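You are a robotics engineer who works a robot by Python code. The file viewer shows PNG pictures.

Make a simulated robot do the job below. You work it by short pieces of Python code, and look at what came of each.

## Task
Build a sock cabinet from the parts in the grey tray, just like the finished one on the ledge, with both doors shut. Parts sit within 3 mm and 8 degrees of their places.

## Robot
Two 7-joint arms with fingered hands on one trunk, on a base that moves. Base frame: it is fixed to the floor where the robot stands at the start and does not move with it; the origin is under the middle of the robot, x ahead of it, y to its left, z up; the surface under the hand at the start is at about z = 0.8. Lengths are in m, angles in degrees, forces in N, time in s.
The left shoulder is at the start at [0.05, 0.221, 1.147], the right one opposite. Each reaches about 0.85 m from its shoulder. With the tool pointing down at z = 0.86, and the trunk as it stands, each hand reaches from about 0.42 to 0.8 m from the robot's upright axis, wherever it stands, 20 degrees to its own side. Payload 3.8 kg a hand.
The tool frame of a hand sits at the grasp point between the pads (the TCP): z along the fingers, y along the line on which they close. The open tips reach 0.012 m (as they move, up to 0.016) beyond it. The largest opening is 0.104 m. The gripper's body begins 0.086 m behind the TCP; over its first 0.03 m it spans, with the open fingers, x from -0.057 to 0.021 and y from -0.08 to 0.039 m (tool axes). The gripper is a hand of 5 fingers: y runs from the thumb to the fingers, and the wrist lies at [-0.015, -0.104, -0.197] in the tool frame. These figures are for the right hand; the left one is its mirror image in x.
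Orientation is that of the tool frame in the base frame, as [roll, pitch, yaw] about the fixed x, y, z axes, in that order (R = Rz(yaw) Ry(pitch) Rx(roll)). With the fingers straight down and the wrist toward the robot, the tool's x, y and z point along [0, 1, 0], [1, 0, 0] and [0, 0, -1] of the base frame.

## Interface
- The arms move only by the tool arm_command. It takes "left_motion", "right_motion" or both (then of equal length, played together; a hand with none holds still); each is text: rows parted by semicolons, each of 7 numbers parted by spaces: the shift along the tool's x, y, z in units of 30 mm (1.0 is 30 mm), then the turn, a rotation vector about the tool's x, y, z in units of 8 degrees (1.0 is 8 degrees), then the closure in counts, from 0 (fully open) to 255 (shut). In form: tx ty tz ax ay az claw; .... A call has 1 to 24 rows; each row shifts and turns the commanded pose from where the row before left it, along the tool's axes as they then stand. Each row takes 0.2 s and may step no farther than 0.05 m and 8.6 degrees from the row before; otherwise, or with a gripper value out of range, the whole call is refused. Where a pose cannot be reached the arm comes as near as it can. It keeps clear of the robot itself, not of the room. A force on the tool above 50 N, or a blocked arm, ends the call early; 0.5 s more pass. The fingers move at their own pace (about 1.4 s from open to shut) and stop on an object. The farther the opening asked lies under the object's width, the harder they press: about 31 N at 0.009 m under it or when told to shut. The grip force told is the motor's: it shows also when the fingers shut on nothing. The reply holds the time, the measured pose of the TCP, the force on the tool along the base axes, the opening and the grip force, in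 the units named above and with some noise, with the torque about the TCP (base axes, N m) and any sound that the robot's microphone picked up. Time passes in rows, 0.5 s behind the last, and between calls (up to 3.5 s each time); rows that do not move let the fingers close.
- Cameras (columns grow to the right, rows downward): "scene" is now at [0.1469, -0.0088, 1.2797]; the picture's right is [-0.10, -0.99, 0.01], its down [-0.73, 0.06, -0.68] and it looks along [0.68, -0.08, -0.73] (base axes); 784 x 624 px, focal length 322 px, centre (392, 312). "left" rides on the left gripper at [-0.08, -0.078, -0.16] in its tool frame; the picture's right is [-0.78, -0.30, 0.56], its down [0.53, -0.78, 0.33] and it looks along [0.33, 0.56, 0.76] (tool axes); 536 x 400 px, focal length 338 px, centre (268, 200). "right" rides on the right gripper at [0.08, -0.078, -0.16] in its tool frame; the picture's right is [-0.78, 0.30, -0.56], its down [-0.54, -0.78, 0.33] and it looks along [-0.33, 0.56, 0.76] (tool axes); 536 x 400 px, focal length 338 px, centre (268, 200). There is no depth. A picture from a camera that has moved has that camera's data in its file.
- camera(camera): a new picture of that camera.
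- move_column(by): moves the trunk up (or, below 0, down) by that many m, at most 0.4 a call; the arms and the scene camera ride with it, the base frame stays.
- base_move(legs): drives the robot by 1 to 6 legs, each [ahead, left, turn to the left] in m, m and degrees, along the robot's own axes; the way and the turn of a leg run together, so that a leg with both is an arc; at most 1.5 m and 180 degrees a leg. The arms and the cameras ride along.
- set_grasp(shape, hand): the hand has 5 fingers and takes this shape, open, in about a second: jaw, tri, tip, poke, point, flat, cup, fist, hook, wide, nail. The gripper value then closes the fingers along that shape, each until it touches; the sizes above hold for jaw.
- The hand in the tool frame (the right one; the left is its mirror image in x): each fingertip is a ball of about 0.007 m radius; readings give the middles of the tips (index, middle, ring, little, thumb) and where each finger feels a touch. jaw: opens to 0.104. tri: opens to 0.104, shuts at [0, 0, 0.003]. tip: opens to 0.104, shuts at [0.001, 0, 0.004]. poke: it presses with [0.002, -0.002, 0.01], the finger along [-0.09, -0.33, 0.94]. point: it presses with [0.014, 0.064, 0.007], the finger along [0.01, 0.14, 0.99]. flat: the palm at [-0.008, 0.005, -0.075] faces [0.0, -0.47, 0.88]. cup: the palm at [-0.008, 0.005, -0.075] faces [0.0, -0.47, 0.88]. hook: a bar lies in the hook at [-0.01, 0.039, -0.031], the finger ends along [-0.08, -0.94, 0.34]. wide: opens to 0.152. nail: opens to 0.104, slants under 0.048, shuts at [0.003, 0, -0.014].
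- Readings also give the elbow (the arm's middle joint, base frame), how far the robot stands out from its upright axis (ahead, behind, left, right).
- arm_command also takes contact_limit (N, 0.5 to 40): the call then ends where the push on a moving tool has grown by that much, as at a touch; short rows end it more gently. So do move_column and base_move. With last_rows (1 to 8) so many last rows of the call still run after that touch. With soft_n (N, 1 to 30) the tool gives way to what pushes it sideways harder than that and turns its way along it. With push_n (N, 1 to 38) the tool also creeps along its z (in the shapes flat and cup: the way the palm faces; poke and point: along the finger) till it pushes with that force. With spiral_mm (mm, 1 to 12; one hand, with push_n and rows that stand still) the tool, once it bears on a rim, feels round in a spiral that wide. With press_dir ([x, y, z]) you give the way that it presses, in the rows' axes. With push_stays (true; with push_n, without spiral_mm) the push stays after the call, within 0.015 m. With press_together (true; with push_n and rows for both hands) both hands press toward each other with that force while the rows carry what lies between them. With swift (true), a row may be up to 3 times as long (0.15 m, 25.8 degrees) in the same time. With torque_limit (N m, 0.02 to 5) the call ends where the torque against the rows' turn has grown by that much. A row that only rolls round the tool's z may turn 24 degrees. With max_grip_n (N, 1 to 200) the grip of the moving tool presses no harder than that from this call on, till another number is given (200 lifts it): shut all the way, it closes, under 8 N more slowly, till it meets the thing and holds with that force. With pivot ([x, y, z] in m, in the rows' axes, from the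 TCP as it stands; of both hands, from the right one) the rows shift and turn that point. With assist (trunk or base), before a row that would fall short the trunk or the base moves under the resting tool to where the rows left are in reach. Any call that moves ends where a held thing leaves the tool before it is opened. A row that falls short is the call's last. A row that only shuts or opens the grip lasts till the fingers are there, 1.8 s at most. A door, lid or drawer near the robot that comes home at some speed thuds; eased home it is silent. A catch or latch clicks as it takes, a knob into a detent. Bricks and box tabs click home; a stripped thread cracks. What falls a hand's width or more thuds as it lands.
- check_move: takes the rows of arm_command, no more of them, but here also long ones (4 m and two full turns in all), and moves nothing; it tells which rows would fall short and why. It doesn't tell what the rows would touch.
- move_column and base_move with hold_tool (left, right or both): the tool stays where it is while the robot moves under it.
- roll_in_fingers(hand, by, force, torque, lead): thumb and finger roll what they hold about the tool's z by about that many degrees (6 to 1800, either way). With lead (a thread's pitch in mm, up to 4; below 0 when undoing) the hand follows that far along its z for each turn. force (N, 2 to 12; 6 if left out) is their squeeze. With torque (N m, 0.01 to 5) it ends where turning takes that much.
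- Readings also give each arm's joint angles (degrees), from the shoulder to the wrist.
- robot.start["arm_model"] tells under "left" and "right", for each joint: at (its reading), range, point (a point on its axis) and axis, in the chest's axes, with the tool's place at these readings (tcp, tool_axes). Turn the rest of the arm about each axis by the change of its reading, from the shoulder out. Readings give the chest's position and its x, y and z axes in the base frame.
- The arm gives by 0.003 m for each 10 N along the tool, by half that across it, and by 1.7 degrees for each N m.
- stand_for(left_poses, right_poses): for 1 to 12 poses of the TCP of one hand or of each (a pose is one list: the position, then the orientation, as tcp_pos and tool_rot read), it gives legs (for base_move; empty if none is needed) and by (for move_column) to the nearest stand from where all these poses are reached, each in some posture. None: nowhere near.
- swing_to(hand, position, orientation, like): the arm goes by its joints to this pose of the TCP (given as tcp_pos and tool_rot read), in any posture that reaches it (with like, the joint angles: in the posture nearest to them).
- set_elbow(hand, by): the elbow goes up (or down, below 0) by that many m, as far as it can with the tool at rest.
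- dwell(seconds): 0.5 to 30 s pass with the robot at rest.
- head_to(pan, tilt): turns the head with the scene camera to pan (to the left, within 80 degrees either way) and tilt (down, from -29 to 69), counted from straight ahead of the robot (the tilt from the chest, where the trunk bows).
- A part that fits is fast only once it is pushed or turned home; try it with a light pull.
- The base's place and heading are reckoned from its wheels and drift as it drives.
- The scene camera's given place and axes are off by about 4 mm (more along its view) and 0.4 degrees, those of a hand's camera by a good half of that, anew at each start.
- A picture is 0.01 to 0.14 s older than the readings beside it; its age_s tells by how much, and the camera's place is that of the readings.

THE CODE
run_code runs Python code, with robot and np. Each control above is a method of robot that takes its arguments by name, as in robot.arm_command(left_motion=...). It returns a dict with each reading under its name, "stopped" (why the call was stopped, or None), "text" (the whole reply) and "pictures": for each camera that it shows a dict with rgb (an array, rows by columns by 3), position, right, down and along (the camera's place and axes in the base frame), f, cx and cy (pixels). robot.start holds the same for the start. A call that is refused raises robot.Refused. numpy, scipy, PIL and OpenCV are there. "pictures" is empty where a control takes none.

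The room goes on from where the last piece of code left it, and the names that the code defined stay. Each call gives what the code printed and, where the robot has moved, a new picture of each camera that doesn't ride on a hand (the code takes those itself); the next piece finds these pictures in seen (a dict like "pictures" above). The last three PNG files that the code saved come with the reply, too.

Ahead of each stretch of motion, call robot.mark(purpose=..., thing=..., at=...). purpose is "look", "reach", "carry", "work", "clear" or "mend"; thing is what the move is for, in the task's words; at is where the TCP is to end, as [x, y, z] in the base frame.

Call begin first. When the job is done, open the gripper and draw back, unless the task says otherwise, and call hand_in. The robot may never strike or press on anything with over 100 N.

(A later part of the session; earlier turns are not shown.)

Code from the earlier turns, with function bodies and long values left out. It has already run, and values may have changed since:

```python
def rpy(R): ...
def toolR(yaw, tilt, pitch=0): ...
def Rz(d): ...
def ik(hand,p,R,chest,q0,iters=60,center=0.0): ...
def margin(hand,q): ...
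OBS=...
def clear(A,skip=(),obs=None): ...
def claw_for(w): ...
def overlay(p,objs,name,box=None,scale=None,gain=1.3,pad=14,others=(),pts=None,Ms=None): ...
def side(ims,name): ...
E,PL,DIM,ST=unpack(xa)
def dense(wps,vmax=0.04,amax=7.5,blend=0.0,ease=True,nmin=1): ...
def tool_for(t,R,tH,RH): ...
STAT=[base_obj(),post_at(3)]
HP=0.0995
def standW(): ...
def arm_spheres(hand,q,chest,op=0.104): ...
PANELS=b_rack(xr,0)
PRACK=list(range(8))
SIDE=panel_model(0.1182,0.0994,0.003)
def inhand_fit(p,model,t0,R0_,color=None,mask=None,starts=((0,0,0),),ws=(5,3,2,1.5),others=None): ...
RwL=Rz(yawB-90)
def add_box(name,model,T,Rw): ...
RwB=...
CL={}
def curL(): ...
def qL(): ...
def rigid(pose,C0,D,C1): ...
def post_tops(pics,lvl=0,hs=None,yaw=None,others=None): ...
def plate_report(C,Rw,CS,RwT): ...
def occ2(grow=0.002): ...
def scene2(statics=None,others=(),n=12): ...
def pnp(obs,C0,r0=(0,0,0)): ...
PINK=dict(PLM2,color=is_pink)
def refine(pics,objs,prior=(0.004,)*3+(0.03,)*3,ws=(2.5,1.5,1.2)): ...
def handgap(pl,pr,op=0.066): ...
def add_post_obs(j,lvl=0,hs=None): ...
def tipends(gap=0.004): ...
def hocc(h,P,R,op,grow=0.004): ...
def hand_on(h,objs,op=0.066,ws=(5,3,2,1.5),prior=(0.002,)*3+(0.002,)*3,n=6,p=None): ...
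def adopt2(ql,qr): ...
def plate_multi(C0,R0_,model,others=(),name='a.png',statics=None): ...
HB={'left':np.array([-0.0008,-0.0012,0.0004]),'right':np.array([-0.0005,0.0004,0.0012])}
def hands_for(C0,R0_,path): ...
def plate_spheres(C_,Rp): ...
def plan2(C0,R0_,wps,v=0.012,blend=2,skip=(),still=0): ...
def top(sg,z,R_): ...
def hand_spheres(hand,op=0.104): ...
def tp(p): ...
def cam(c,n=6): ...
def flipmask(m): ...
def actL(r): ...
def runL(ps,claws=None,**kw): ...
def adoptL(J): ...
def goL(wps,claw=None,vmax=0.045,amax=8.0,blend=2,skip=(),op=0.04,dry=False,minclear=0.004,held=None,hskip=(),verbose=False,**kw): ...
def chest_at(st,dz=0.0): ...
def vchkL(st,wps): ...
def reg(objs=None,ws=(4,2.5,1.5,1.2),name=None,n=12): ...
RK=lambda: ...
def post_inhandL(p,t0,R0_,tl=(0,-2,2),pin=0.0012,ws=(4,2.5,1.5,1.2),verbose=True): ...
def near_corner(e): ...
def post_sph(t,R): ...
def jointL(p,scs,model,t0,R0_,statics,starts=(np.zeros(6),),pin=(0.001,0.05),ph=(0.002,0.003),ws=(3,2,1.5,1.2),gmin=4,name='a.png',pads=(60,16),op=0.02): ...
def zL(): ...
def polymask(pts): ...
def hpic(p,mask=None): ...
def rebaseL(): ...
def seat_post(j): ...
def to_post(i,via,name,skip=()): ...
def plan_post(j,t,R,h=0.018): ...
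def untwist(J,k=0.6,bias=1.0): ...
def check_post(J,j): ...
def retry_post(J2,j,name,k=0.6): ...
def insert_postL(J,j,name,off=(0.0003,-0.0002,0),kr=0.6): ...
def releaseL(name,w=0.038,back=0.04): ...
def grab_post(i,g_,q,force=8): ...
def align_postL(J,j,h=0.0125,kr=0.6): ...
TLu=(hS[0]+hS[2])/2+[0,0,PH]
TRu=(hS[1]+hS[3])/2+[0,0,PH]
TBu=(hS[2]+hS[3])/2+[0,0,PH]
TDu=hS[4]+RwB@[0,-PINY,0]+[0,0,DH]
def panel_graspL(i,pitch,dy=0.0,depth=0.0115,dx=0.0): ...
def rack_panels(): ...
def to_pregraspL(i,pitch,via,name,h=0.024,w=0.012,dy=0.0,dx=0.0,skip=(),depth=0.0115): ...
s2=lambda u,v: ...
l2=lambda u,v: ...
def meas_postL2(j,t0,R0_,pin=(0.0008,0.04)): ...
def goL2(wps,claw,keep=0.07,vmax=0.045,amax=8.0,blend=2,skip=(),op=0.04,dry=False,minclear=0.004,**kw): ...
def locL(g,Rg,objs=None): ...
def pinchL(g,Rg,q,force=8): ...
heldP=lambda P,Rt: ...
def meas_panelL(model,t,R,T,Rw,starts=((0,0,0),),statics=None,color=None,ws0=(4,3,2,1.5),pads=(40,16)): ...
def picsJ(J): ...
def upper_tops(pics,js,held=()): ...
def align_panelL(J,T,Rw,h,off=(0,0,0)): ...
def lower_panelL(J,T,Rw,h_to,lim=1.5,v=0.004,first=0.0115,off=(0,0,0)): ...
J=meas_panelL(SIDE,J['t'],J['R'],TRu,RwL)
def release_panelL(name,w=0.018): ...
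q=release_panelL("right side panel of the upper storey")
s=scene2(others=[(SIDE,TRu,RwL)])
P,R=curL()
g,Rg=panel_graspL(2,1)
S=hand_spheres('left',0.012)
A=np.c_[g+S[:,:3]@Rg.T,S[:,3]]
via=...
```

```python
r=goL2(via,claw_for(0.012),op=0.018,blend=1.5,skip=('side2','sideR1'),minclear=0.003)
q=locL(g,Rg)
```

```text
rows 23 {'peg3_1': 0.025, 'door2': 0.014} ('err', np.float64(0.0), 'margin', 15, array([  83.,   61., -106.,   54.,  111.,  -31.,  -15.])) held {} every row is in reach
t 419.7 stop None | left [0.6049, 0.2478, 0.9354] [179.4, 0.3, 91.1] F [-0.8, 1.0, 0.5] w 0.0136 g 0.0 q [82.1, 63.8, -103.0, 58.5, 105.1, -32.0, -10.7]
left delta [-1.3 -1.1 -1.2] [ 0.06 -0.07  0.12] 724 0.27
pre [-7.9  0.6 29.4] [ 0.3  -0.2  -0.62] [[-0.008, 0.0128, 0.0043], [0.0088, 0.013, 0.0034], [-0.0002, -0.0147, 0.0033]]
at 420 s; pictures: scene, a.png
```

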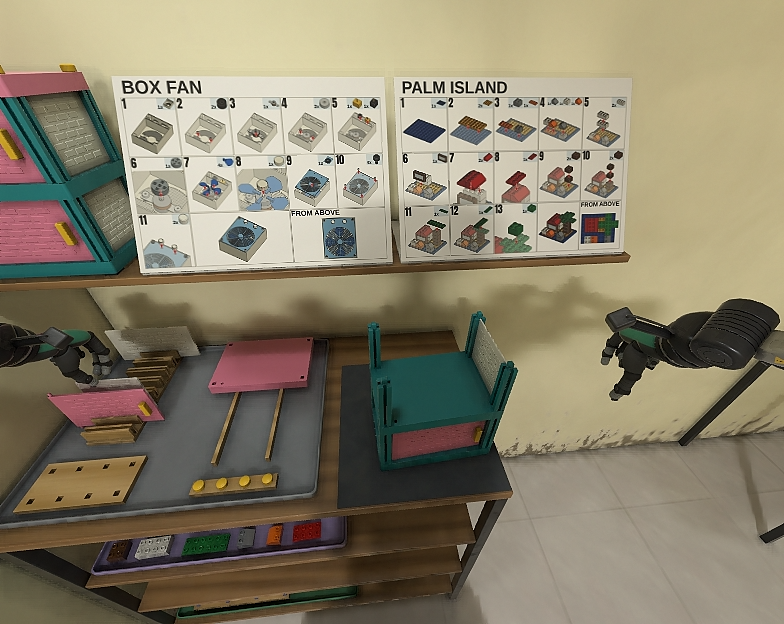

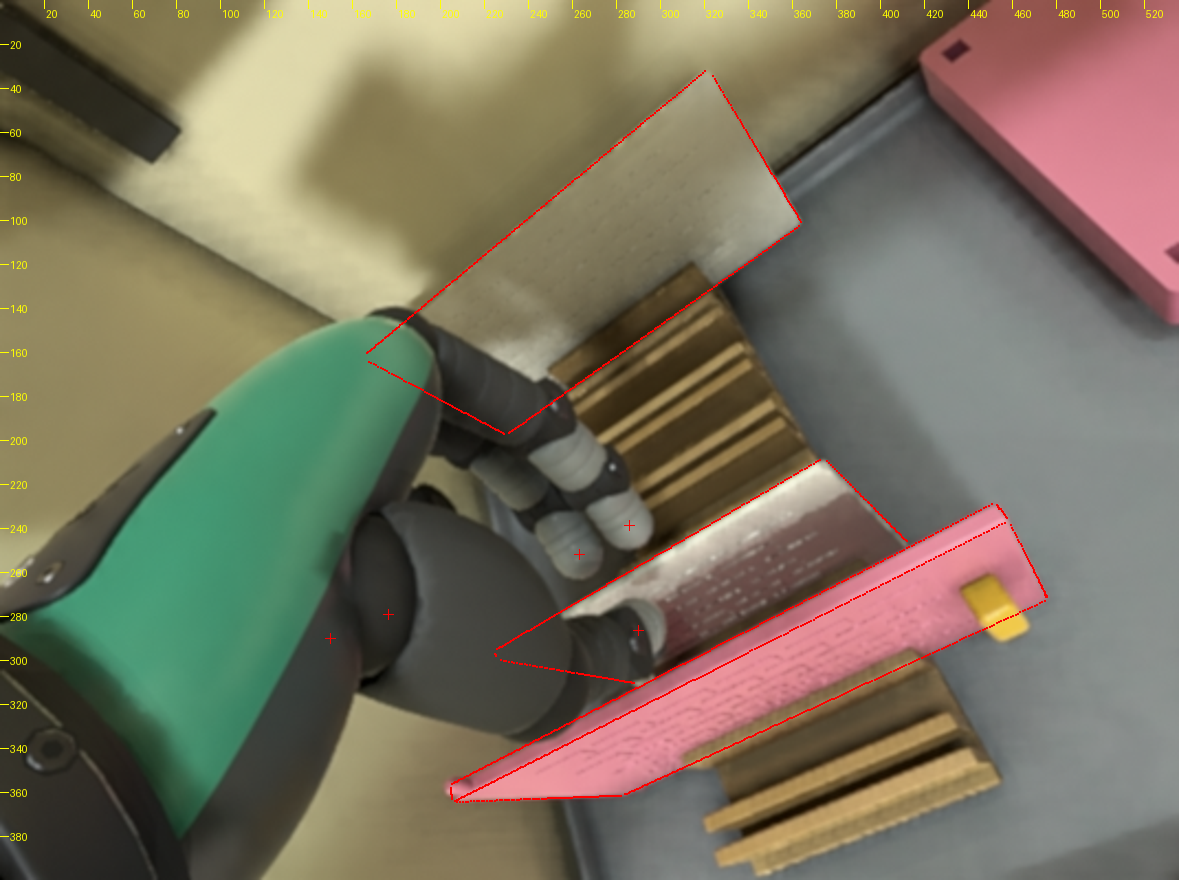

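```python
r=pinchL(g+[0.0005,0,0],Rg,q)
tP=Rg.T@(PANELS[2][1]-g);RP_=Rg.T@PANELS[2][2]
robot.mark(purpose="carry",thing="left side panel of the upper storey",at=[float(v) for v in TLu+[0,0,-0.008]])
r=runL(dense([curL(),(g+[0,0,0.012],Rg,0.006),(g+[0,0,0.036],Rg,0.012)],blend=1),255)
p=cam('left',8);tP,RP_,q_,ob=inhand_fit(p,SIDE,tP,RP_,starts=((0,0,0),(0,2,0),(0,-2,0)))
overlay(q_,ob,'a.png',box=(130,130,536,400),scale=2.8,gain=1.1)
PRACK.remove(2);OBS.pop('side2')
Ph,Rt=tool_for(TLu,RwL,tP,RP_);print(Ph,rpy(Rt));P,R=curL()
wp=[(P+[0,-0.05,0.012],R,0.03),(np.array([0.603,0.10,0.962]),R),(np.array([0.565,0.04,0.98]),toolR(-4,0,1)),(np.array([0.52,-0.04,1.05]),toolR(-26,0,1)),(np.array([0.505,-0.14,1.14]),toolR(-54,0,1)),(Ph+[0,0.05,HP+0.034],Rz(8)@Rt),(Ph+[0,0,HP+0.02],Rt,0.02)]
ps=goL(wp,255,op=0.003,dry=True,held=heldP)
```

```text
t 421.6 stop None | left [0.6155, 0.2489, 0.9081] [178.7, -0.5, 90.4] F [-0.4, -0.5, -0.5] w 0.0136 g 0.0 q [76.4, 59.4, -99.9, 51.5, 109.8, -29.5, -17.3]
t 423.3 stop None | left [0.6156, 0.2488, 0.908] [178.7, -0.5, 90.4] F [-0.6, -0.1, 0.3] w 0.0003 g 8.0 q [76.4, 59.4, -100.0, 51.5, 109.7, -29.5, -17.3]
    left_mean force: [-0.05, 0.0, 0.18] | left_touch: [[-0.0089, 0.002, 0.0042], [0.0086, 0.0018, 0.0035], -, -, [0.0, -0.0022, 0.003]]
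[[-0.009, 0.0069, 0.0037], [0.0095, 0.0072, 0.0037], [-0.0007, -0.0079, 0.0027]]
t 424.7 stop None | left [0.6125, 0.2493, 0.942] [178.7, -0.5, 90.4] F [-0.3, -0.4, -0.6] w 0.0003 g 8.5 q [82.5, 62.3, -103.5, 56.3, 107.0, -31.8, -13.2]
    left_touch: [[-0.009, 0.001, 0.0036], [0.0093, 0.0028, 0.0038], -, -, [0.0001, -0.0027, 0.0029]]
inhand [184, 99, 88] [-0.0001 -0.0003 -0.0075] turn [-3.   2.2 -0.5] 207 0.08
[ 0.5054 -0.3057  1.0426] [177.3908  -2.9762   4.5796]
rows 20 {'door2': 0.026} ('err', np.float64(0.0), 'margin', 31, array([104.,  31., -94.,  90., 119., -57., -33.])) held {'post2_1': 0.02, 'peg2_1': 0.01, 'door2': 0.01, 'handle': 0.017, 'wood': 0.006, 'post0_1': 0.02, 'peg0_1': 0.01} every row is in reach
at 425 s; pictures: scene, a.png
```

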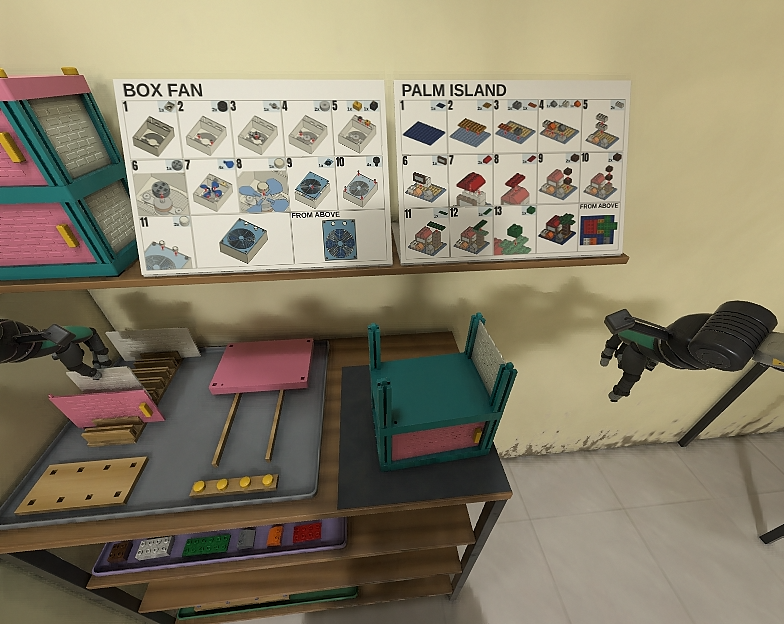

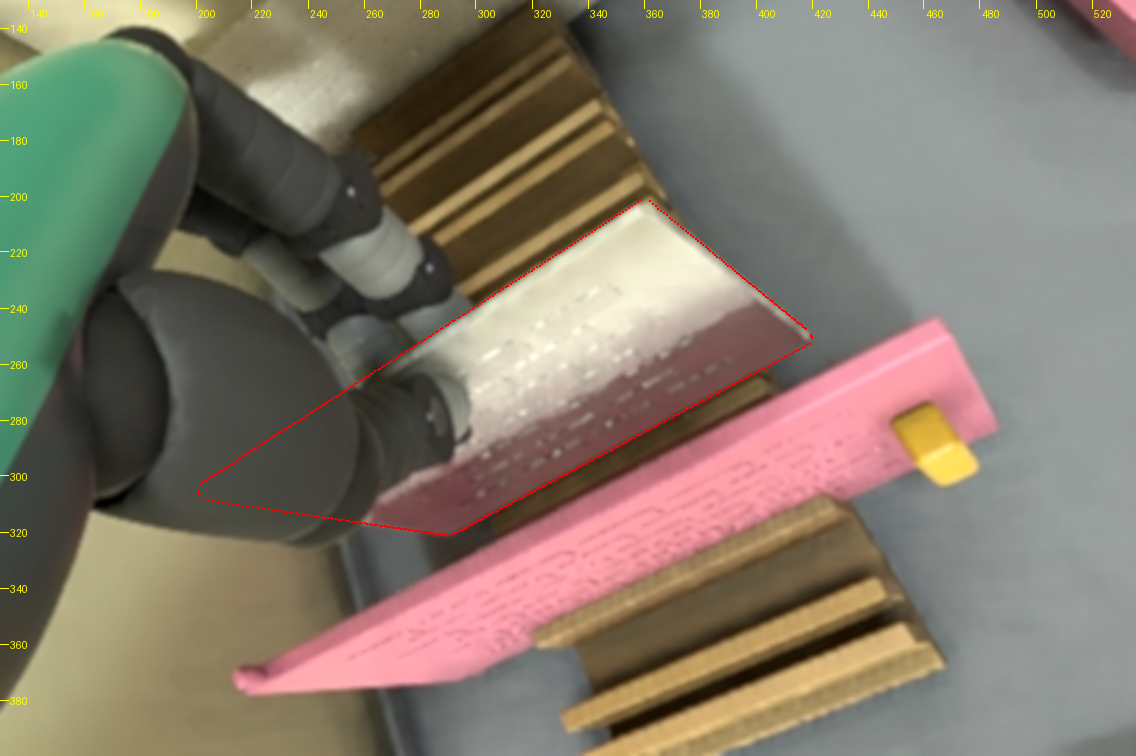

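```python
rebaseL();CL['p']=CL['p']+HB['left'];P,R=curL();print(P)
wp=[(P+[0.001,-0.045,0.014],R,0.03),(np.array([0.608,0.10,0.965]),R),(np.array([0.57,0.035,0.982]),toolR(-4,0,1)),(np.array([0.52,-0.04,1.05]),toolR(-26,0,1)),(np.array([0.505,-0.14,1.14]),toolR(-54,0,1)),(Ph+[0,0.05,HP+0.036],Rz(8)@Rt),(Ph+[0,0,HP+0.021],Rt,0.02)]
r=goL(wp,255,op=0.003,held=heldP,minclear=0.005)
J=meas_panelL(SIDE,tP,RP_,TLu,RwL,starts=((0,0,0),(0,2,0),(0,-2,0),(2,0,0),(-2,0,0)))
pj=picsJ(J);tops=upper_tops(pj,(0,2),[(SIDE,J['T'],J['Rw'])])
```

```text
[0.6143 0.2431 0.9433]
t 429.2 stop None | left [0.5103, -0.3002, 1.1649] [177.1, -2.6, 5.0] F [0.3, -0.9, 0.2] w 0.0003 g 7.8 q [103.5, 31.3, -92.7, 89.7, 118.2, -57.4, -33.3]
    left_touch: [[-0.0096, 0.0, 0.0046], [0.0085, 0.0006, 0.0034], -, -, [0.0004, -0.0029, 0.0026]]
inhand [200, 200, 200, 200, 200] [-0.0007 -0.001  -0.0079] turn [ 1.7 -0.5  0.4] 206 0.06
scene [-0.2  0.3  0.5] [ 0.02 -0.03 -0.04] 1678 0.21
scores [2227] inhand [-0.0007 -0.0008 -0.0075] d [ 0.1  0.1 -0.1] hand shift [-0.4  1.  -1.3] [ 0.08 -0.03  0.13] n 3304 med 0.24
bottom corners (normal,along,up) mm [array([  0.1,   1.5, 122.1]), array([  1.3,   1.6, 119. ])] rot [ 1.5  -0.75  0.56]
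0 top offset (back,left) mm [-0.  -0.2] twist -1.0 432 0.3 [0.19 0.18]
2 top offset (back,left) mm [0.2 0.1] twist 0.6 409 0.24 [0.21 0.4 ]
at 429 s; pictures: scene, a.png
```

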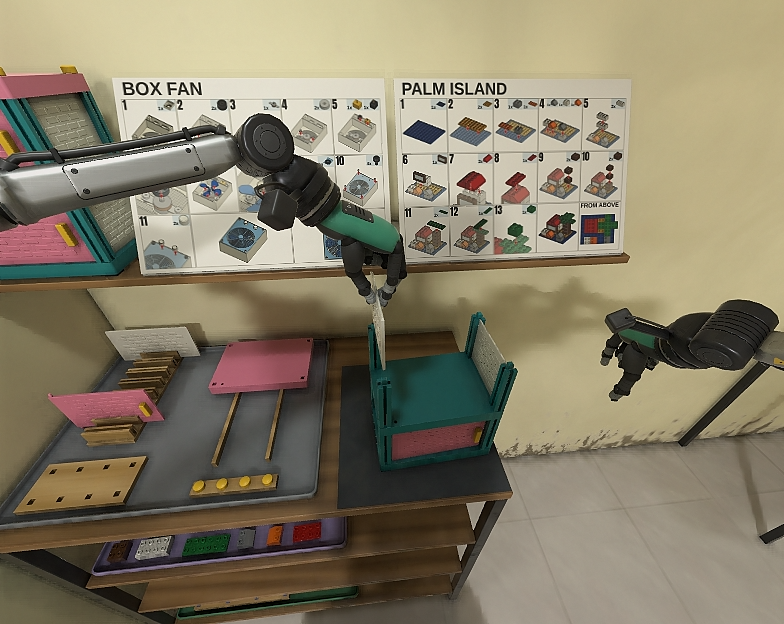

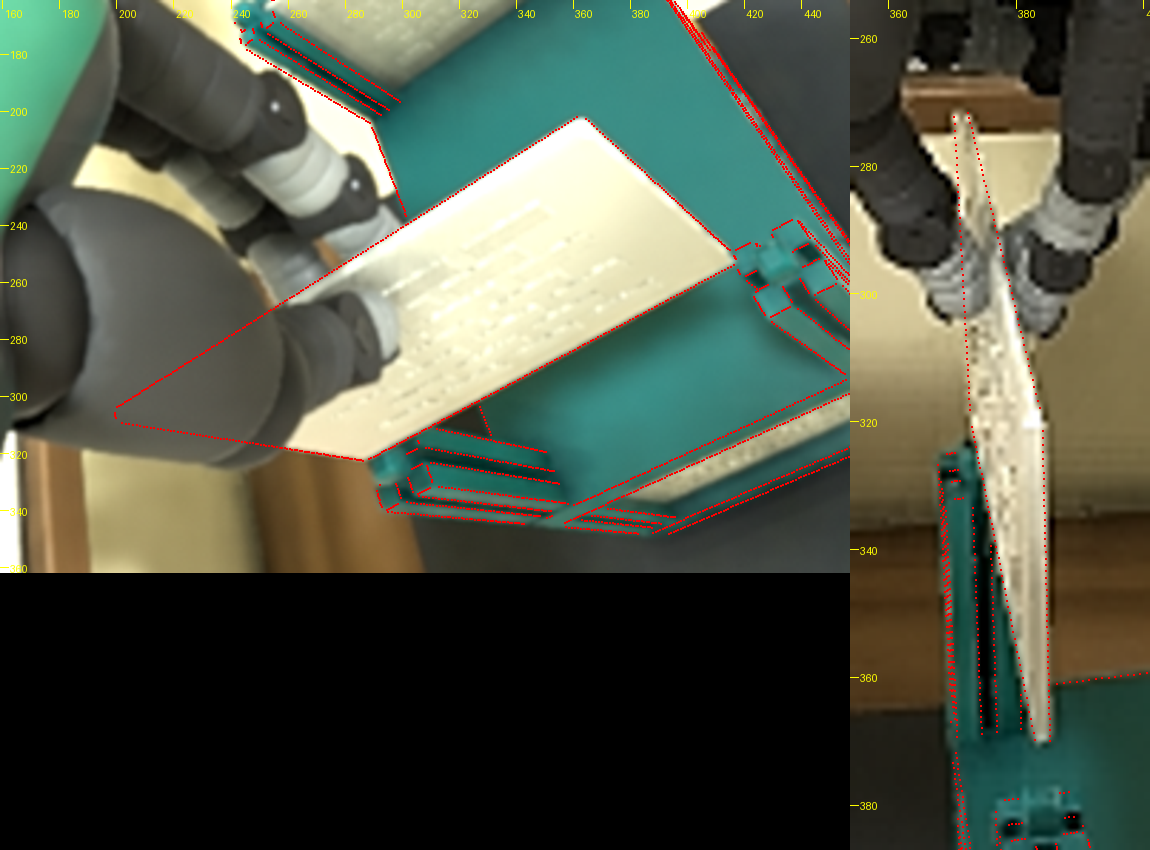

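```python
r=align_panelL(J,TLu,RwL,HP+0.012,off=(0,0.0001,0))
J=meas_panelL(SIDE,J['t'],J['R'],TLu,RwL)
```

```text
t 430.0 stop None | left [0.5107, -0.3006, 1.1539] [178.0, -1.1, 4.5] F [0.3, -0.1, -0.1] w 0.0003 g 7.7 q [102.4, 30.2, -92.8, 87.7, 118.9, -58.7, -34.4]
    left_touch: [[-0.0092, 0.001, 0.0037], [0.0086, 0.0009, 0.0027], -, -, [-0.001, -0.0036, 0.0031]]
inhand [200] [-0.0007 -0.001  -0.0078] turn [ 0.  -0.3 -0.1] 205 0.06
scene [-0.2  0.2  0.4] [ 0.04 -0.02 -0.04] 1653 0.21
scores [2239] inhand [-0.0007 -0.0009 -0.0074] d [ 0.   0.1 -0.1] hand shift [ 1.   1.5 -0.5] [ 0.03 -0.02  0.11] n 3222 med 0.22
bottom corners (normal,along,up) mm [array([ -0.2,   0.6, 112.2]), array([  0. ,   0.6, 112.1])] rot [ 0.05 -0.15  0.08]
at 430 s; pictures: scene, a.png
```

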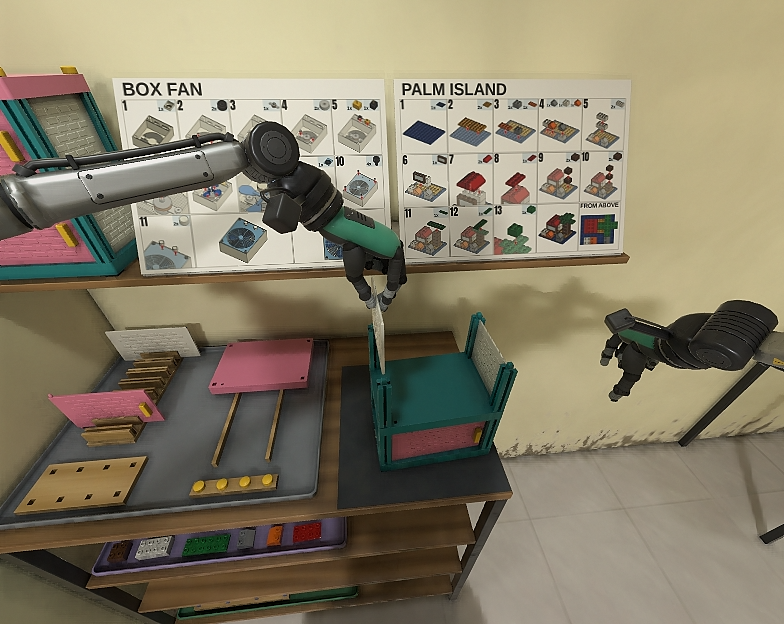

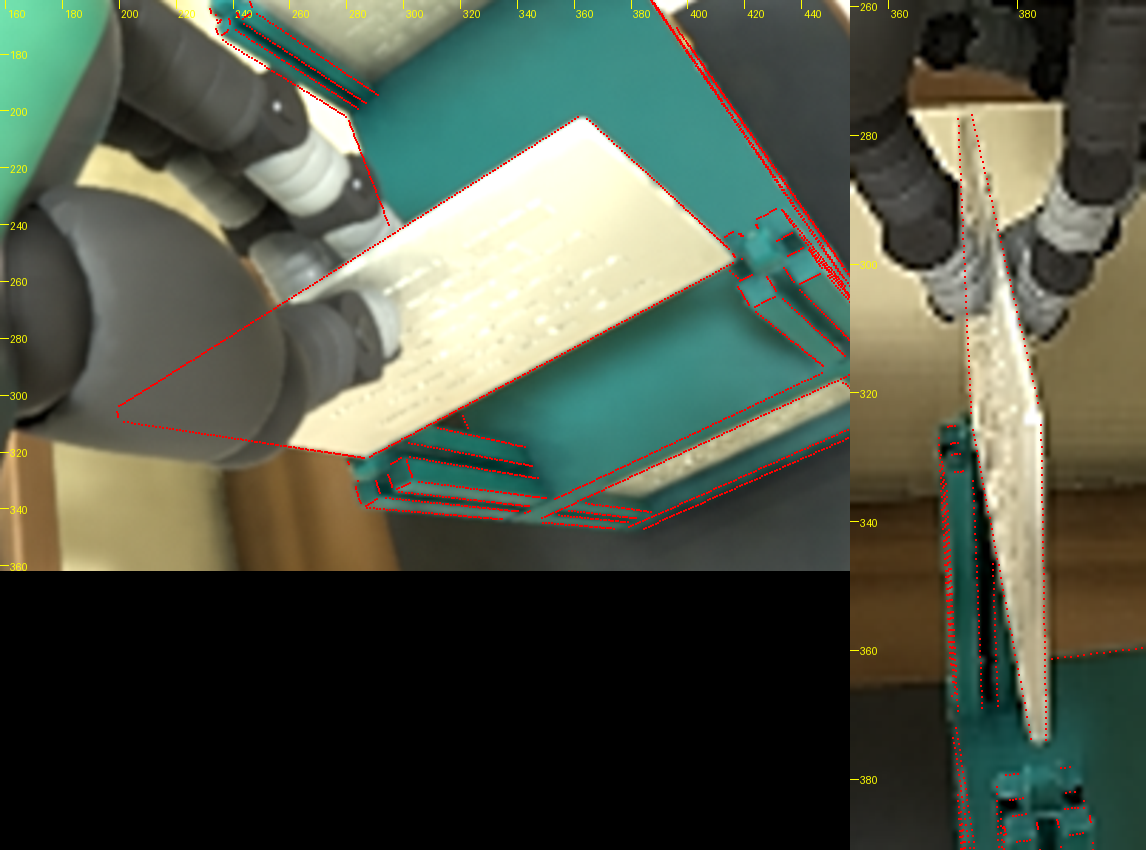

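```python
h=lower_panelL(J,TLu,RwL,HP-0.014,off=(0,0.0001,0))
J=meas_panelL(SIDE,J['t'],J['R'],TLu,RwL)
```

```text
t 431.9 stop None | left [0.5115, -0.3005, 1.1277] [178.0, -1.1, 4.5] F [0.6, 0.5, -0.8] w 0.0003 g 8.1 q [99.9, 30.6, -93.6, 88.8, 116.9, -56.4, -34.6]
    left_touch: [[-0.0091, 0.0011, 0.0038], [0.0091, 0.0006, 0.0029], -, -, [-0.0008, -0.0022, 0.0036]]
height above home mm 85.2
inhand [181] [-0.0007 -0.0009 -0.0077] turn [ 0.2  0.  -0.1] 198 0.08
scene [-0.1  0.2  0.3] [ 0.04 -0.01 -0.05] 1646 0.21
scores [2246] inhand [-0.0007 -0.0009 -0.0075] d [-0.  -0.  -0.1] hand shift [-0.2  0.9  0.2] [-0.04  0.05  0.06] n 3218 med 0.22
bottom corners (normal,along,up) mm [array([ 0.2, -0. , 86.3]), array([ 0.4, -0. , 86. ])] rot [ 0.16 -0.12  0.08]
at 432 s; pictures: scene, a.png
```

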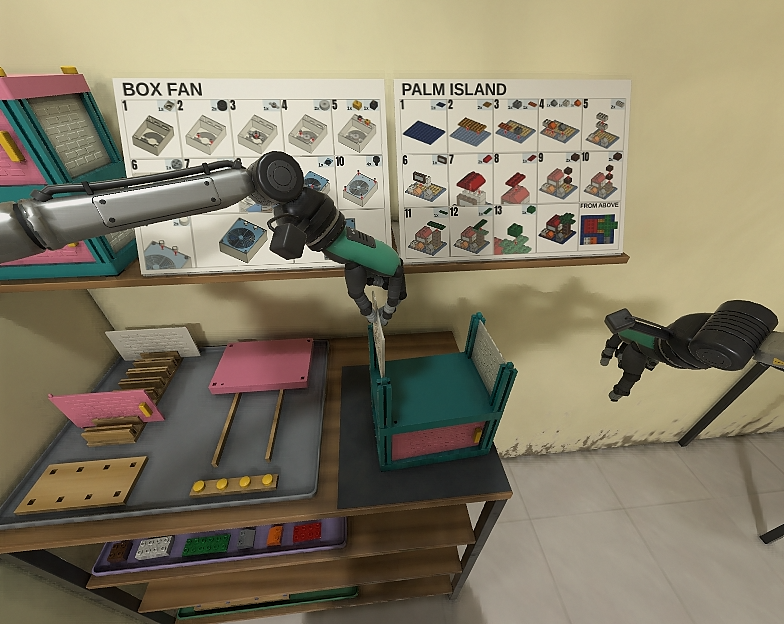

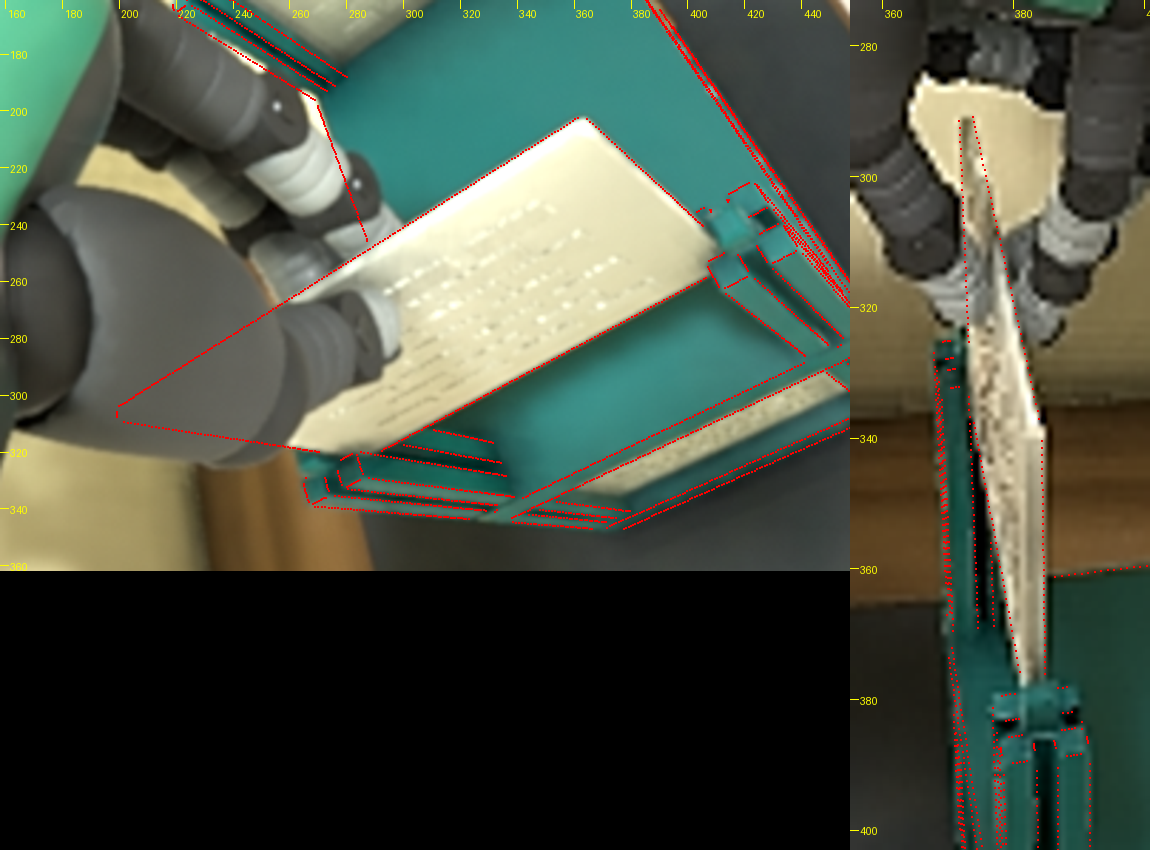

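```python
h=lower_panelL(J,TLu,RwL,-0.003,lim=3.0,v=0.005,off=(0.0001,0.0,0))
assert h<0.0025
q=release_panelL("left side panel of the upper storey")
s=scene2(others=[(SIDE,TLu,RwL)])
side([overlay(q,[(SIDE,TLu,RwL)],None,box=(170,150,460,370),scale=3.6,gain=1.0,others=STAT),overlay(s,[(SIDE,TLu,RwL)],None,box=(345,305,415,420),scale=7,gain=1.4,others=STAT)],'a.png')
```

```text
t 436.4 stop stopped in row 19 (left hand): the force on the tool changed by as much as was asked; the commanded pose now lies on the row's line, as far along as the tool got | left [0.5103, -0.3, 1.044] [178.3, -1.3, 4.5] F [0.4, -0.1, -0.6] w 0.0003 g 8.2 q [91.8, 30.2, -96.8, 88.8, 111.4, -49.6, -37.1]
    left_touch: [[-0.0087, 0.0012, 0.0041], [0.0091, 0.0002, 0.0032], -, -, [-0.0005, -0.003, 0.0028]]
height above home mm 1.4
t 438.1 stop None | left [0.5098, -0.2996, 1.0422] [178.5, -1.2, 4.6] F [0.2, 0.6, -0.1] w 0.017 g 0.1 q [91.8, 30.3, -96.8, 88.8, 111.4, -49.6, -37.3]
    left_mean force: [-0.22, -0.05, -0.12]
left delta [-0.3  0.  -0.2] [0.03 0.06 0.02] 1884 0.34
scene [-0.  -0.   0.1] [ 0.05 -0.02 -0.05] 1548 0.21
at 438 s; pictures: scene, a.png
```

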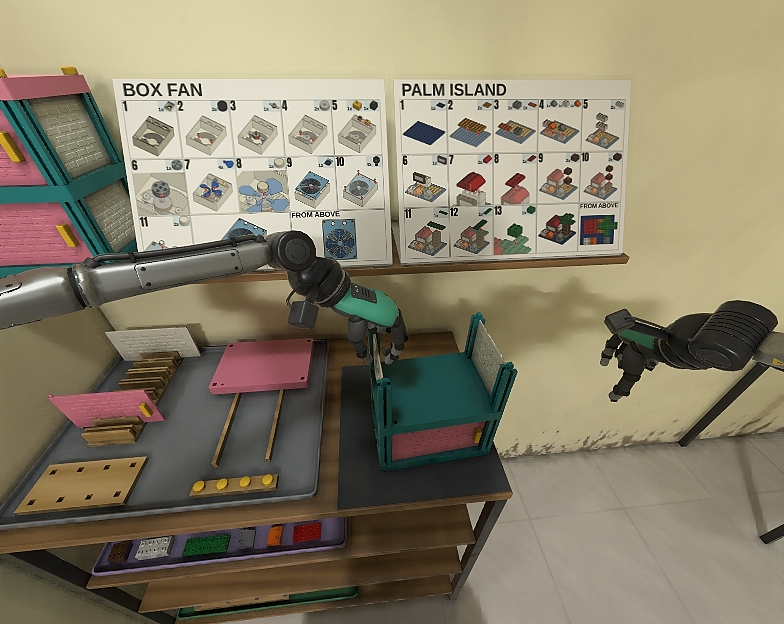

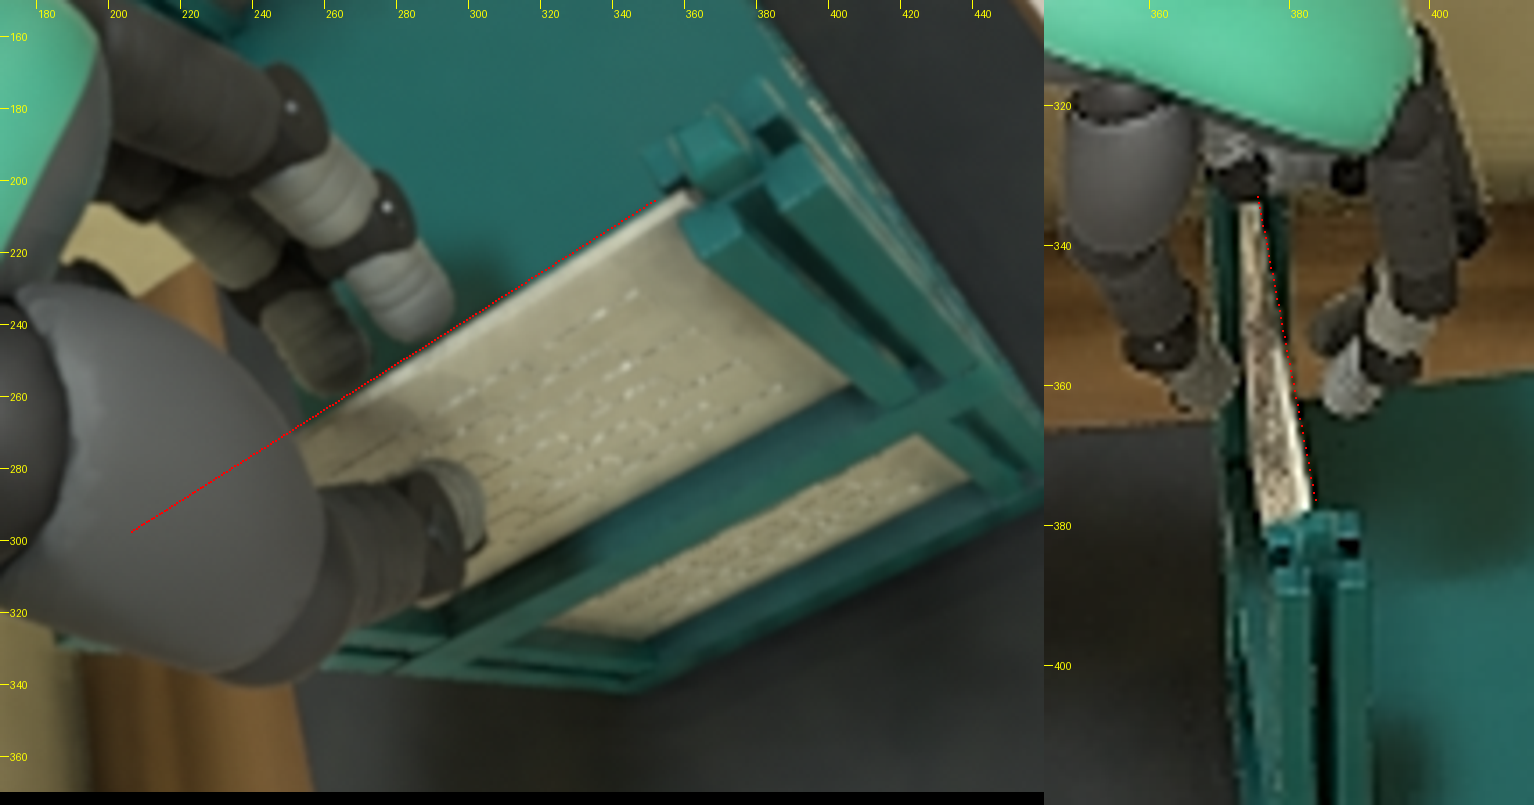

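```python
STAT.append((SIDE,TLu.copy(),RwL.copy()));add_box('sideL1',SIDE,TLu,RwL)
print([ (n,globals()[n]) for n in('STA','STB','STC','STD','STE','STF','STG')],standW())
print(robot.start['text'][:1500] if 'text' in robot.start else robot.start.keys())
```

```text
[('STA', (0.08, -0.012, 20)), ('STB', (0.0, -0.15, 0)), ('STC', (0.0, -0.24, 0)), ('STD', (0.05, -0.03, 8)), ('STE', (-0.02, -0.21, -8)), ('STF', (-0.005, -0.2, 0)), ('STG', (0.025, -0.275, 0))] [ 0.0277 -0.2784  0.4946]
time_s: 0.0
left_tcp_pos: [0.5609, 0.2013, 1.0077]
left_tool_rot: [-180.0, 0.1, 90.1]
left_ft_force: [-0.6, 0.7, -0.6]
left_ft_torque: [-0.01, 0.0, 0.02]
left_grip_width: 0.1038
left_grip_force: 0.0
left_shape: jaw
left_fingertips: [[-0.005, 0.0583, 0.0033], [0.0106, 0.0593, 0.0032], [0.0286, 0.06, -0.0007], [0.0437, 0.0569, -0.0192], [-0.0001, -0.059, 0.002]]
left_joint angles: [48.9, 11.8, -8.3, 108.6, 13.0, -110.3, 12.2]
left_elbow: [0.2607, 0.2768, 0.9464]
right_tcp_pos: [0.5011, -0.2068, 1.0892]
right_tool_rot: [180.0, 0.0, 90.0]
right_ft_force: [-0.8, 0.2, -0.1]
right_ft_torque: [0.0, 0.0, 0.0]
right_grip_width: 0.1037
right_grip_force: 0.1
right_shape: jaw
right_fingertips: [[0.0065, 0.0577, 0.0032], [-0.0112, 0.0588, 0.0044], [-0.0289, 0.0593, 0.0003], [-0.0432, 0.0565, -0.0191], [0.0002, -0.0589, 0.0014]]
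right_joint angles: [76.0, 51.7, -38.9, 117.5, -119.6, 103.0, -133.4]
right_elbow: [0.2368, -0.4383, 1.0963]
trunk travel left (down, up): [-0.225, 0.231]
robot x, y, heading: [-0.0015, -0.0002, 0.1]
stands out: [0.638, 0.323, 0.336, 0.518]
chest position: [0.0109, 0.0002, 1.1528]
chest axes: [[0.99, 0.0, -0.1411], [0.0, 1.0, 0.0], [0.1411, 0.0, 0.99]]
head pan, tilt: [-5.8, 38.8]
at 438 s; pictures: none, as the robot has not moved
```

```python
def evalL(st,dz,poses,q0s=None,op=0.012,skip=()):
    ch=chest_at(st,dz);best=None
    for q0 in (q0s or [qL(),np.array([55,45,-55,60,70,-40,0.])]):
        out=[];q=q0
        for P,R in poses:
            q,e,pts=ik('left',P,R,ch,q,iters=50,center=0.15);c=clear(arm_spheres('left',q,ch,op),skip);k=min(c,key=c.get);out.append((e,margin('left',q).min(),c[k],k,q.round(0)))
        sc=min(o[1]-1000*o[0] for o in out)
        if best is None or sc>best[0]: best=(sc,out)
    return best
def posesB(pitch):
    g,Rg=panel_graspL(7,pitch);t=Rg.T@(PANELS[7][1]-g);R=Rg.T;Ph,Rt=tool_for(TBu,RwB,t,R)
    return [(g,Rg),(g+[0,0,0.036],Rg),(Ph+[0,0,HP+0.02],Rt),(Ph,Rt)]
def posesD(pitch):
    g,Rg=panel_graspL(1,pitch);t=Rg.T@(PANELS[1][1]-g);R=Rg.T;Ph,Rt=tool_for(TDu,RwB,t,R)
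    return [(g,Rg),(Ph+[-0.025,0,0.016],Rt),(Ph,Rt)]
for st,dz in [((0.0277,-0.278,0.5),0),((0.0277,-0.278,0.5),-0.1),((0.0277,-0.278,0.5),-0.15),((0.0277,-0.278,0.5),-0.2),((0.03,-0.2,0),0),((0.03,-0.2,0),-0.05),((0.03,-0.15,0),0),((0.05,-0.15,0),0),((0.05,-0.2,0),0),((0.05,-0.15,-10),0),((0.05,-0.2,-10),0)]:
    for pitch in (24,30,36):
        sc,o=evalL(st,dz,posesB(pitch),skip=('back2',));print(st,dz,pitch,round(sc),[(round(x[0],3),round(x[1]),round(x[2],3),x[3]) for x in o])
    sc,o=evalL(st,dz,posesD(8),skip=('door2',));print('   door',round(sc),[(round(x[0],3),round(x[1]),round(x[2],3),x[3]) for x in o])
```

```text
(0.0277, -0.278, 0.5) 0 24 -112 [(np.float64(0.127), 15, 0.05, 'wallB'), (np.float64(0.099), 15, 0.026, 'ledge'), (np.float64(0.0), 18, 0.028, 'poster'), (np.float64(0.0), 22, 0.033, 'ledge')]
(0.0277, -0.278, 0.5) 0 30 -183 [(np.float64(0.117), 2, 0.04, 'door2'), (np.float64(0.094), 2, 0.036, 'wallB'), (np.float64(0.179), 0, -0.104, 'poster'), (np.float64(0.183), 0, -0.05, 'poster')]
(0.0277, -0.278, 0.5) 0 36 -90 [(np.float64(0.105), 15, 0.041, 'door2'), (np.float64(0.087), 15, 0.031, 'wallB'), (np.float64(0.0), 14, 0.031, 'ledge'), (np.float64(0.0), 19, 0.044, 'ledge')]
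   door 14 [(np.float64(0.0), 65, 0.044, 'wallL'), (np.float64(0.0), 14, 0.056, 'peg0_1'), (np.float64(0.0), 22, 0.047, 'post0_1')]
(0.0277, -0.278, 0.5) -0.1 24 -166 [(np.float64(0.057), 2, 0.021, 'wood'), (np.float64(0.043), 2, 0.019, 'ledge'), (np.float64(0.146), 0, -0.075, 'poster'), (np.float64(0.166), 0, -0.059, 'poster')]
(0.0277, -0.278, 0.5) -0.1 30 -33 [(np.float64(0.048), 15, 0.026, 'wallB'), (np.float64(0.028), 15, 0.022, 'wallB'), (np.float64(0.0), 16, 0.03, 'ledge'), (np.float64(0.0), 22, 0.038, 'ledge')]
(0.0277, -0.278, 0.5) -0.1 36 -196 [(np.float64(0.04), 2, 0.026, 'wallB'), (np.float64(0.018), 0, 0.023, 'wallB'), (np.float64(0.176), 0, -0.093, 'poster'), (np.float64(0.196), 0, -0.07, 'poster')]
   door 23 [(np.float64(0.0), 63, 0.044, 'wallL'), (np.float64(0.0), 23, 0.056, 'peg0_1'), (np.float64(0.0), 24, 0.047, 'post0_1')]
(0.0277, -0.278, 0.5) -0.15 24 -160 [(np.float64(0.037), 2, 0.028, 'wood'), (np.float64(0.028), 2, 0.015, 'ledge'), (np.float64(0.133), 0, -0.059, 'poster'), (np.float64(0.16), 0, -0.051, 'poster')]
(0.0277, -0.278, 0.5) -0.15 30 -174 [(np.float64(0.022), 15, 0.021, 'wallB'), (np.float64(0.029), 0, 0.011, 'ledge'), (np.float64(0.147), 0, -0.065, 'poster'), (np.float64(0.174), 0, -0.057, 'poster')]
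(0.0277, -0.278, 0.5) -0.15 36 11 [(np.float64(0.004), 15, 0.023, 'wallB'), (np.float64(0.0), 22, 0.022, 'wallB'), (np.float64(0.0), 15, 0.031, 'ledge'), (np.float64(0.0), 20, 0.044, 'ledge')]
   door 24 [(np.float64(0.0), 64, 0.044, 'wallL'), (np.float64(0.0), 24, 0.056, 'peg0_1'), (np.float64(0.0), 24, 0.047, 'post0_1')]
(0.0277, -0.278, 0.5) -0.2 24 -150 [(np.float64(0.025), 3, 0.024, 'wallB'), (np.float64(0.022), 3, 0.015, 'ledge'), (np.float64(0.118), 0, -0.043, 'poster'), (np.float64(0.15), 0, -0.057, 'poster')]
(0.0277, -0.278, 0.5) -0.2 30 11 [(np.float64(0.007), 17, 0.019, 'wallB'), (np.float64(0.0), 11, 0.017, 'wallB'), (np.float64(0.0), 19, 0.03, 'ledge'), (np.float64(0.0), 24, 0.038, 'ledge')]
(0.0277, -0.278, 0.5) -0.2 36 18 [(np.float64(0.0), 25, 0.022, 'wallB'), (np.float64(0.0), 29, 0.022, 'wallB'), (np.float64(0.0), 18, 0.031, 'ledge'), (np.float64(0.0), 21, 0.044, 'ledge')]
   door 24 [(np.float64(0.0), 64, 0.044, 'wallL'), (np.float64(0.0), 24, 0.056, 'peg0_1'), (np.float64(0.0), 25, 0.047, 'post0_1')]
(0.03, -0.2, 0) 0 24 -40 [(np.float64(0.057), 17, 0.029, 'wood'), (np.float64(0.019), 20, 0.013, 'ledge'), (np.float64(0.0), 7, 0.028, 'poster'), (np.float64(0.0), 8, 0.033, 'ledge')]
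(0.03, -0.2, 0) 0 30 -31 [(np.float64(0.042), 11, 0.019, 'wallB'), (np.float64(0.0), 10, 0.017, 'wallB'), (np.float64(0.0), 7, 0.03, 'ledge'), (np.float64(0.0), 8, 0.038, 'ledge')]
(0.03, -0.2, 0) 0 36 -211 [(np.float64(0.039), 5, 0.024, 'wallB'), (np.float64(0.0), 0, 0.021, 'wallB'), (np.float64(0.211), 0, -0.108, 'poster'), (np.float64(0.211), 0, -0.042, 'poster')]
   door 10 [(np.float64(0.0), 60, 0.008, 'wallL'), (np.float64(0.0), 10, 0.056, 'peg0_1'), (np.float64(0.0), 10, 0.047, 'post0_1')]
(0.03, -0.2, 0) -0.05 24 8 [(np.float64(0.003), 12, 0.014, 'wallB'), (np.float64(0.0), 28, 0.01, 'ledge'), (np.float64(0.0), 8, 0.028, 'poster'), (np.float64(0.0), 9, 0.033, 'ledge')]
(0.03, -0.2, 0) -0.05 30 7 [(np.float64(0.0), 23, 0.017, 'wallB'), (np.float64(0.0), 35, 0.017, 'wallB'), (np.float64(0.0), 7, 0.03, 'ledge'), (np.float64(0.0), 9, 0.038, 'ledge')]
(0.03, -0.2, 0) -0.05 36 7 [(np.float64(0.0), 27, 0.022, 'wallB'), (np.float64(0.0), 38, 0.022, 'wallB'), (np.float64(0.0), 7, 0.031, 'ledge'), (np.float64(0.0), 9, 0.044, 'ledge')]
   door 9 [(np.float64(0.0), 56, 0.004, 'wallL'), (np.float64(0.0), 10, 0.056, 'peg0_1'), (np.float64(0.0), 9, 0.047, 'post0_1')]
(0.03, -0.15, 0) 0 24 -207 [(np.float64(0.003), 7, 0.014, 'wallB'), (np.float64(0.008), 0, -0.004, 'ledge'), (np.float64(0.207), 0, -0.101, 'poster'), (np.float64(0.206), 0, -0.035, 'poster')]
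(0.03, -0.15, 0) 0 30 -33 [(np.float64(0.0), 21, 0.017, 'wallB'), (np.float64(0.0), 36, 0.017, 'wallB'), (np.float64(0.027), 0, 0.02, 'ledge'), (np.float64(0.033), 0, 0.022, 'peg2_1')]
(0.03, -0.15, 0) 0 36 -40 [(np.float64(0.0), 22, 0.022, 'wallB'), (np.float64(0.0), 38, 0.022, 'wallB'), (np.float64(0.023), 0, 0.022, 'ledge'), (np.float64(0.04), 0, 0.02, 'peg2_1')]
   door -12 [(np.float64(0.0), 55, -0.039, 'wallL'), (np.float64(0.011), 0, 0.049, 'peg0_1'), (np.float64(0.012), 0, 0.04, 'post0_1')]
(0.05, -0.15, 0) 0 24 -29 [(np.float64(0.0), 32, 0.013, 'wallB'), (np.float64(0.0), 44, 0.012, 'ledge'), (np.float64(0.018), 0, 0.019, 'poster'), (np.float64(0.029), 0, 0.026, 'ledge')]
(0.05, -0.15, 0) 0 30 -29 [(np.float64(0.0), 38, 0.017, 'wallB'), (np.float64(0.0), 47, 0.017, 'wallB'), (np.float64(0.012), 0, 0.026, 'ledge'), (np.float64(0.029), 0, 0.028, 'peg2_1')]
(0.05, -0.15, 0) 0 36 -11 [(np.float64(0.0), 39, 0.022, 'wallB'), (np.float64(0.0), 41, 0.022, 'wallB'), (np.float64(0.011), 0, 0.032, 'ledge'), (np.float64(0.006), 0, 0.045, 'peg2_1')]
   door -15 [(np.float64(0.0), 50, -0.046, 'wallL'), (np.float64(0.015), 0, 0.047, 'peg0_1'), (np.float64(0.01), 0, 0.041, 'post0_1')]
(0.05, -0.2, 0) 0 24 -200 [(np.float64(0.001), 7, 0.013, 'wallB'), (np.float64(0.009), 0, -0.005, 'ledge'), (np.float64(0.198), 0, -0.104, 'poster'), (np.float64(0.2), 0, -0.056, 'poster')]
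(0.05, -0.2, 0) 0 30 7 [(np.float64(0.0), 20, 0.017, 'wallB'), (np.float64(0.0), 36, 0.017, 'wallB'), (np.float64(0.0), 7, 0.03, 'ledge'), (np.float64(0.0), 9, 0.038, 'ledge')]
(0.05, -0.2, 0) 0 36 6 [(np.float64(0.0), 22, 0.022, 'wallB'), (np.float64(0.0), 37, 0.022, 'wallB'), (np.float64(0.0), 6, 0.031, 'ledge'), (np.float64(0.0), 8, 0.044, 'ledge')]
   door 9 [(np.float64(0.0), 56, 0.001, 'wallL'), (np.float64(0.0), 9, 0.056, 'peg0_1'), (np.float64(0.0), 9, 0.047, 'post0_1')]
(0.05, -0.15, -10) 0 24 10 [(np.float64(0.0), 54, 0.013, 'wallB'), (np.float64(0.0), 60, 0.004, 'ledge'), (np.float64(0.0), 10, 0.028, 'poster'), (np.float64(0.0), 11, 0.033, 'ledge')]
(0.05, -0.15, -10) 0 30 8 [(np.float64(0.0), 55, 0.017, 'wallB'), (np.float64(0.0), 62, 0.017, 'wallB'), (np.float64(0.0), 8, 0.03, 'ledge'), (np.float64(0.0), 9, 0.038, 'ledge')]
(0.05, -0.15, -10) 0 36 7 [(np.float64(0.0), 55, 0.022, 'wallB'), (np.float64(0.0), 63, 0.022, 'wallB'), (np.float64(0.0), 7, 0.031, 'ledge'), (np.float64(0.0), 8, 0.044, 'ledge')]
   door 9 [(np.float64(0.0), 42, -0.049, 'wallL'), (np.float64(0.0), 9, 0.056, 'peg0_1'), (np.float64(0.0), 9, 0.047, 'post0_1')]
(0.05, -0.2, -10) 0 24 14 [(np.float64(0.0), 40, 0.013, 'wallB'), (np.float64(0.0), 35, -0.0, 'ledge'), (np.float64(0.0), 14, 0.028, 'poster'), (np.float64(0.0), 21, 0.033, 'ledge')]
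(0.05, -0.2, -10) 0 30 12 [(np.float64(0.0), 46, 0.017, 'wallB'), (np.float64(0.0), 54, 0.017, 'wallB'), (np.float64(0.0), 12, 0.03, 'ledge'), (np.float64(0.0), 16, 0.038, 'ledge')]
(0.05, -0.2, -10) 0 36 11 [(np.float64(0.0), 46, 0.022, 'wallB'), (np.float64(0.0), 54, 0.022, 'wallB'), (np.float64(0.0), 11, 0.031, 'ledge'), (np.float64(0.0), 15, 0.044, 'ledge')]
   door 14 [(np.float64(0.0), 49, -0.001, 'wallL'), (np.float64(0.0), 14, 0.056, 'peg0_1'), (np.float64(0.0), 18, 0.047, 'post0_1')]
at 438 s; pictures: none, as the robot has not moved
```

```python
P,R=curL();g,Rg=panel_graspL(1,8,depth=0.0125)
via=[(P+[0,0,0.04],R,0.02),(np.array([0.50,-0.22,1.10]),toolR(-66,0,3)),(np.array([0.51,-0.05,1.04]),toolR(-36,0,5)),(np.array([0.54,0.11,0.985]),toolR(-8,0,7)),(g+[-0.008,-0.03,0.05],Rg),(g+[0,0,0.03],Rg,0.02)]
robot.mark(purpose="reach",thing="upper door in the grey tray",at=[float(v) for v in g])
r=goL2(via,claw_for(0.015),op=0.018,blend=1.5,skip=('sideL1',),minclear=0.003)
q=locL(g,Rg,rack_panels()+[(PINK,np.array(PL['pink'][:3]),Rz(PL['pink'][3]))])
```

```text
rows 19 {'peg2_1': 0.029, 'door2': 0.013} ('err', np.float64(0.0), 'margin', 31, array([  87.,   72., -112.,   71.,  104.,  -19.,   -8.])) held {} every row is in reach
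t 442.3 stop None | left [0.5826, 0.2478, 0.9342] [171.9, 0.3, 89.9] F [-0.7, 0.0, 0.1] w 0.0151 g 0.0 q [82.1, 72.3, -107.0, 70.4, 104.7, -19.7, -10.2]
left delta [-0.6 -2.4  0.8] [-0.1  -0.03 -0.1 ] 801 0.25
pre [ 1.3 -0.4 29.2] [ 0.06 -0.54  0.48] [[-0.009, 0.0145, 0.004], [0.0091, 0.0148, 0.0051], [0.0003, -0.015, 0.0028]]
at 442 s; pictures: scene, a.png
```

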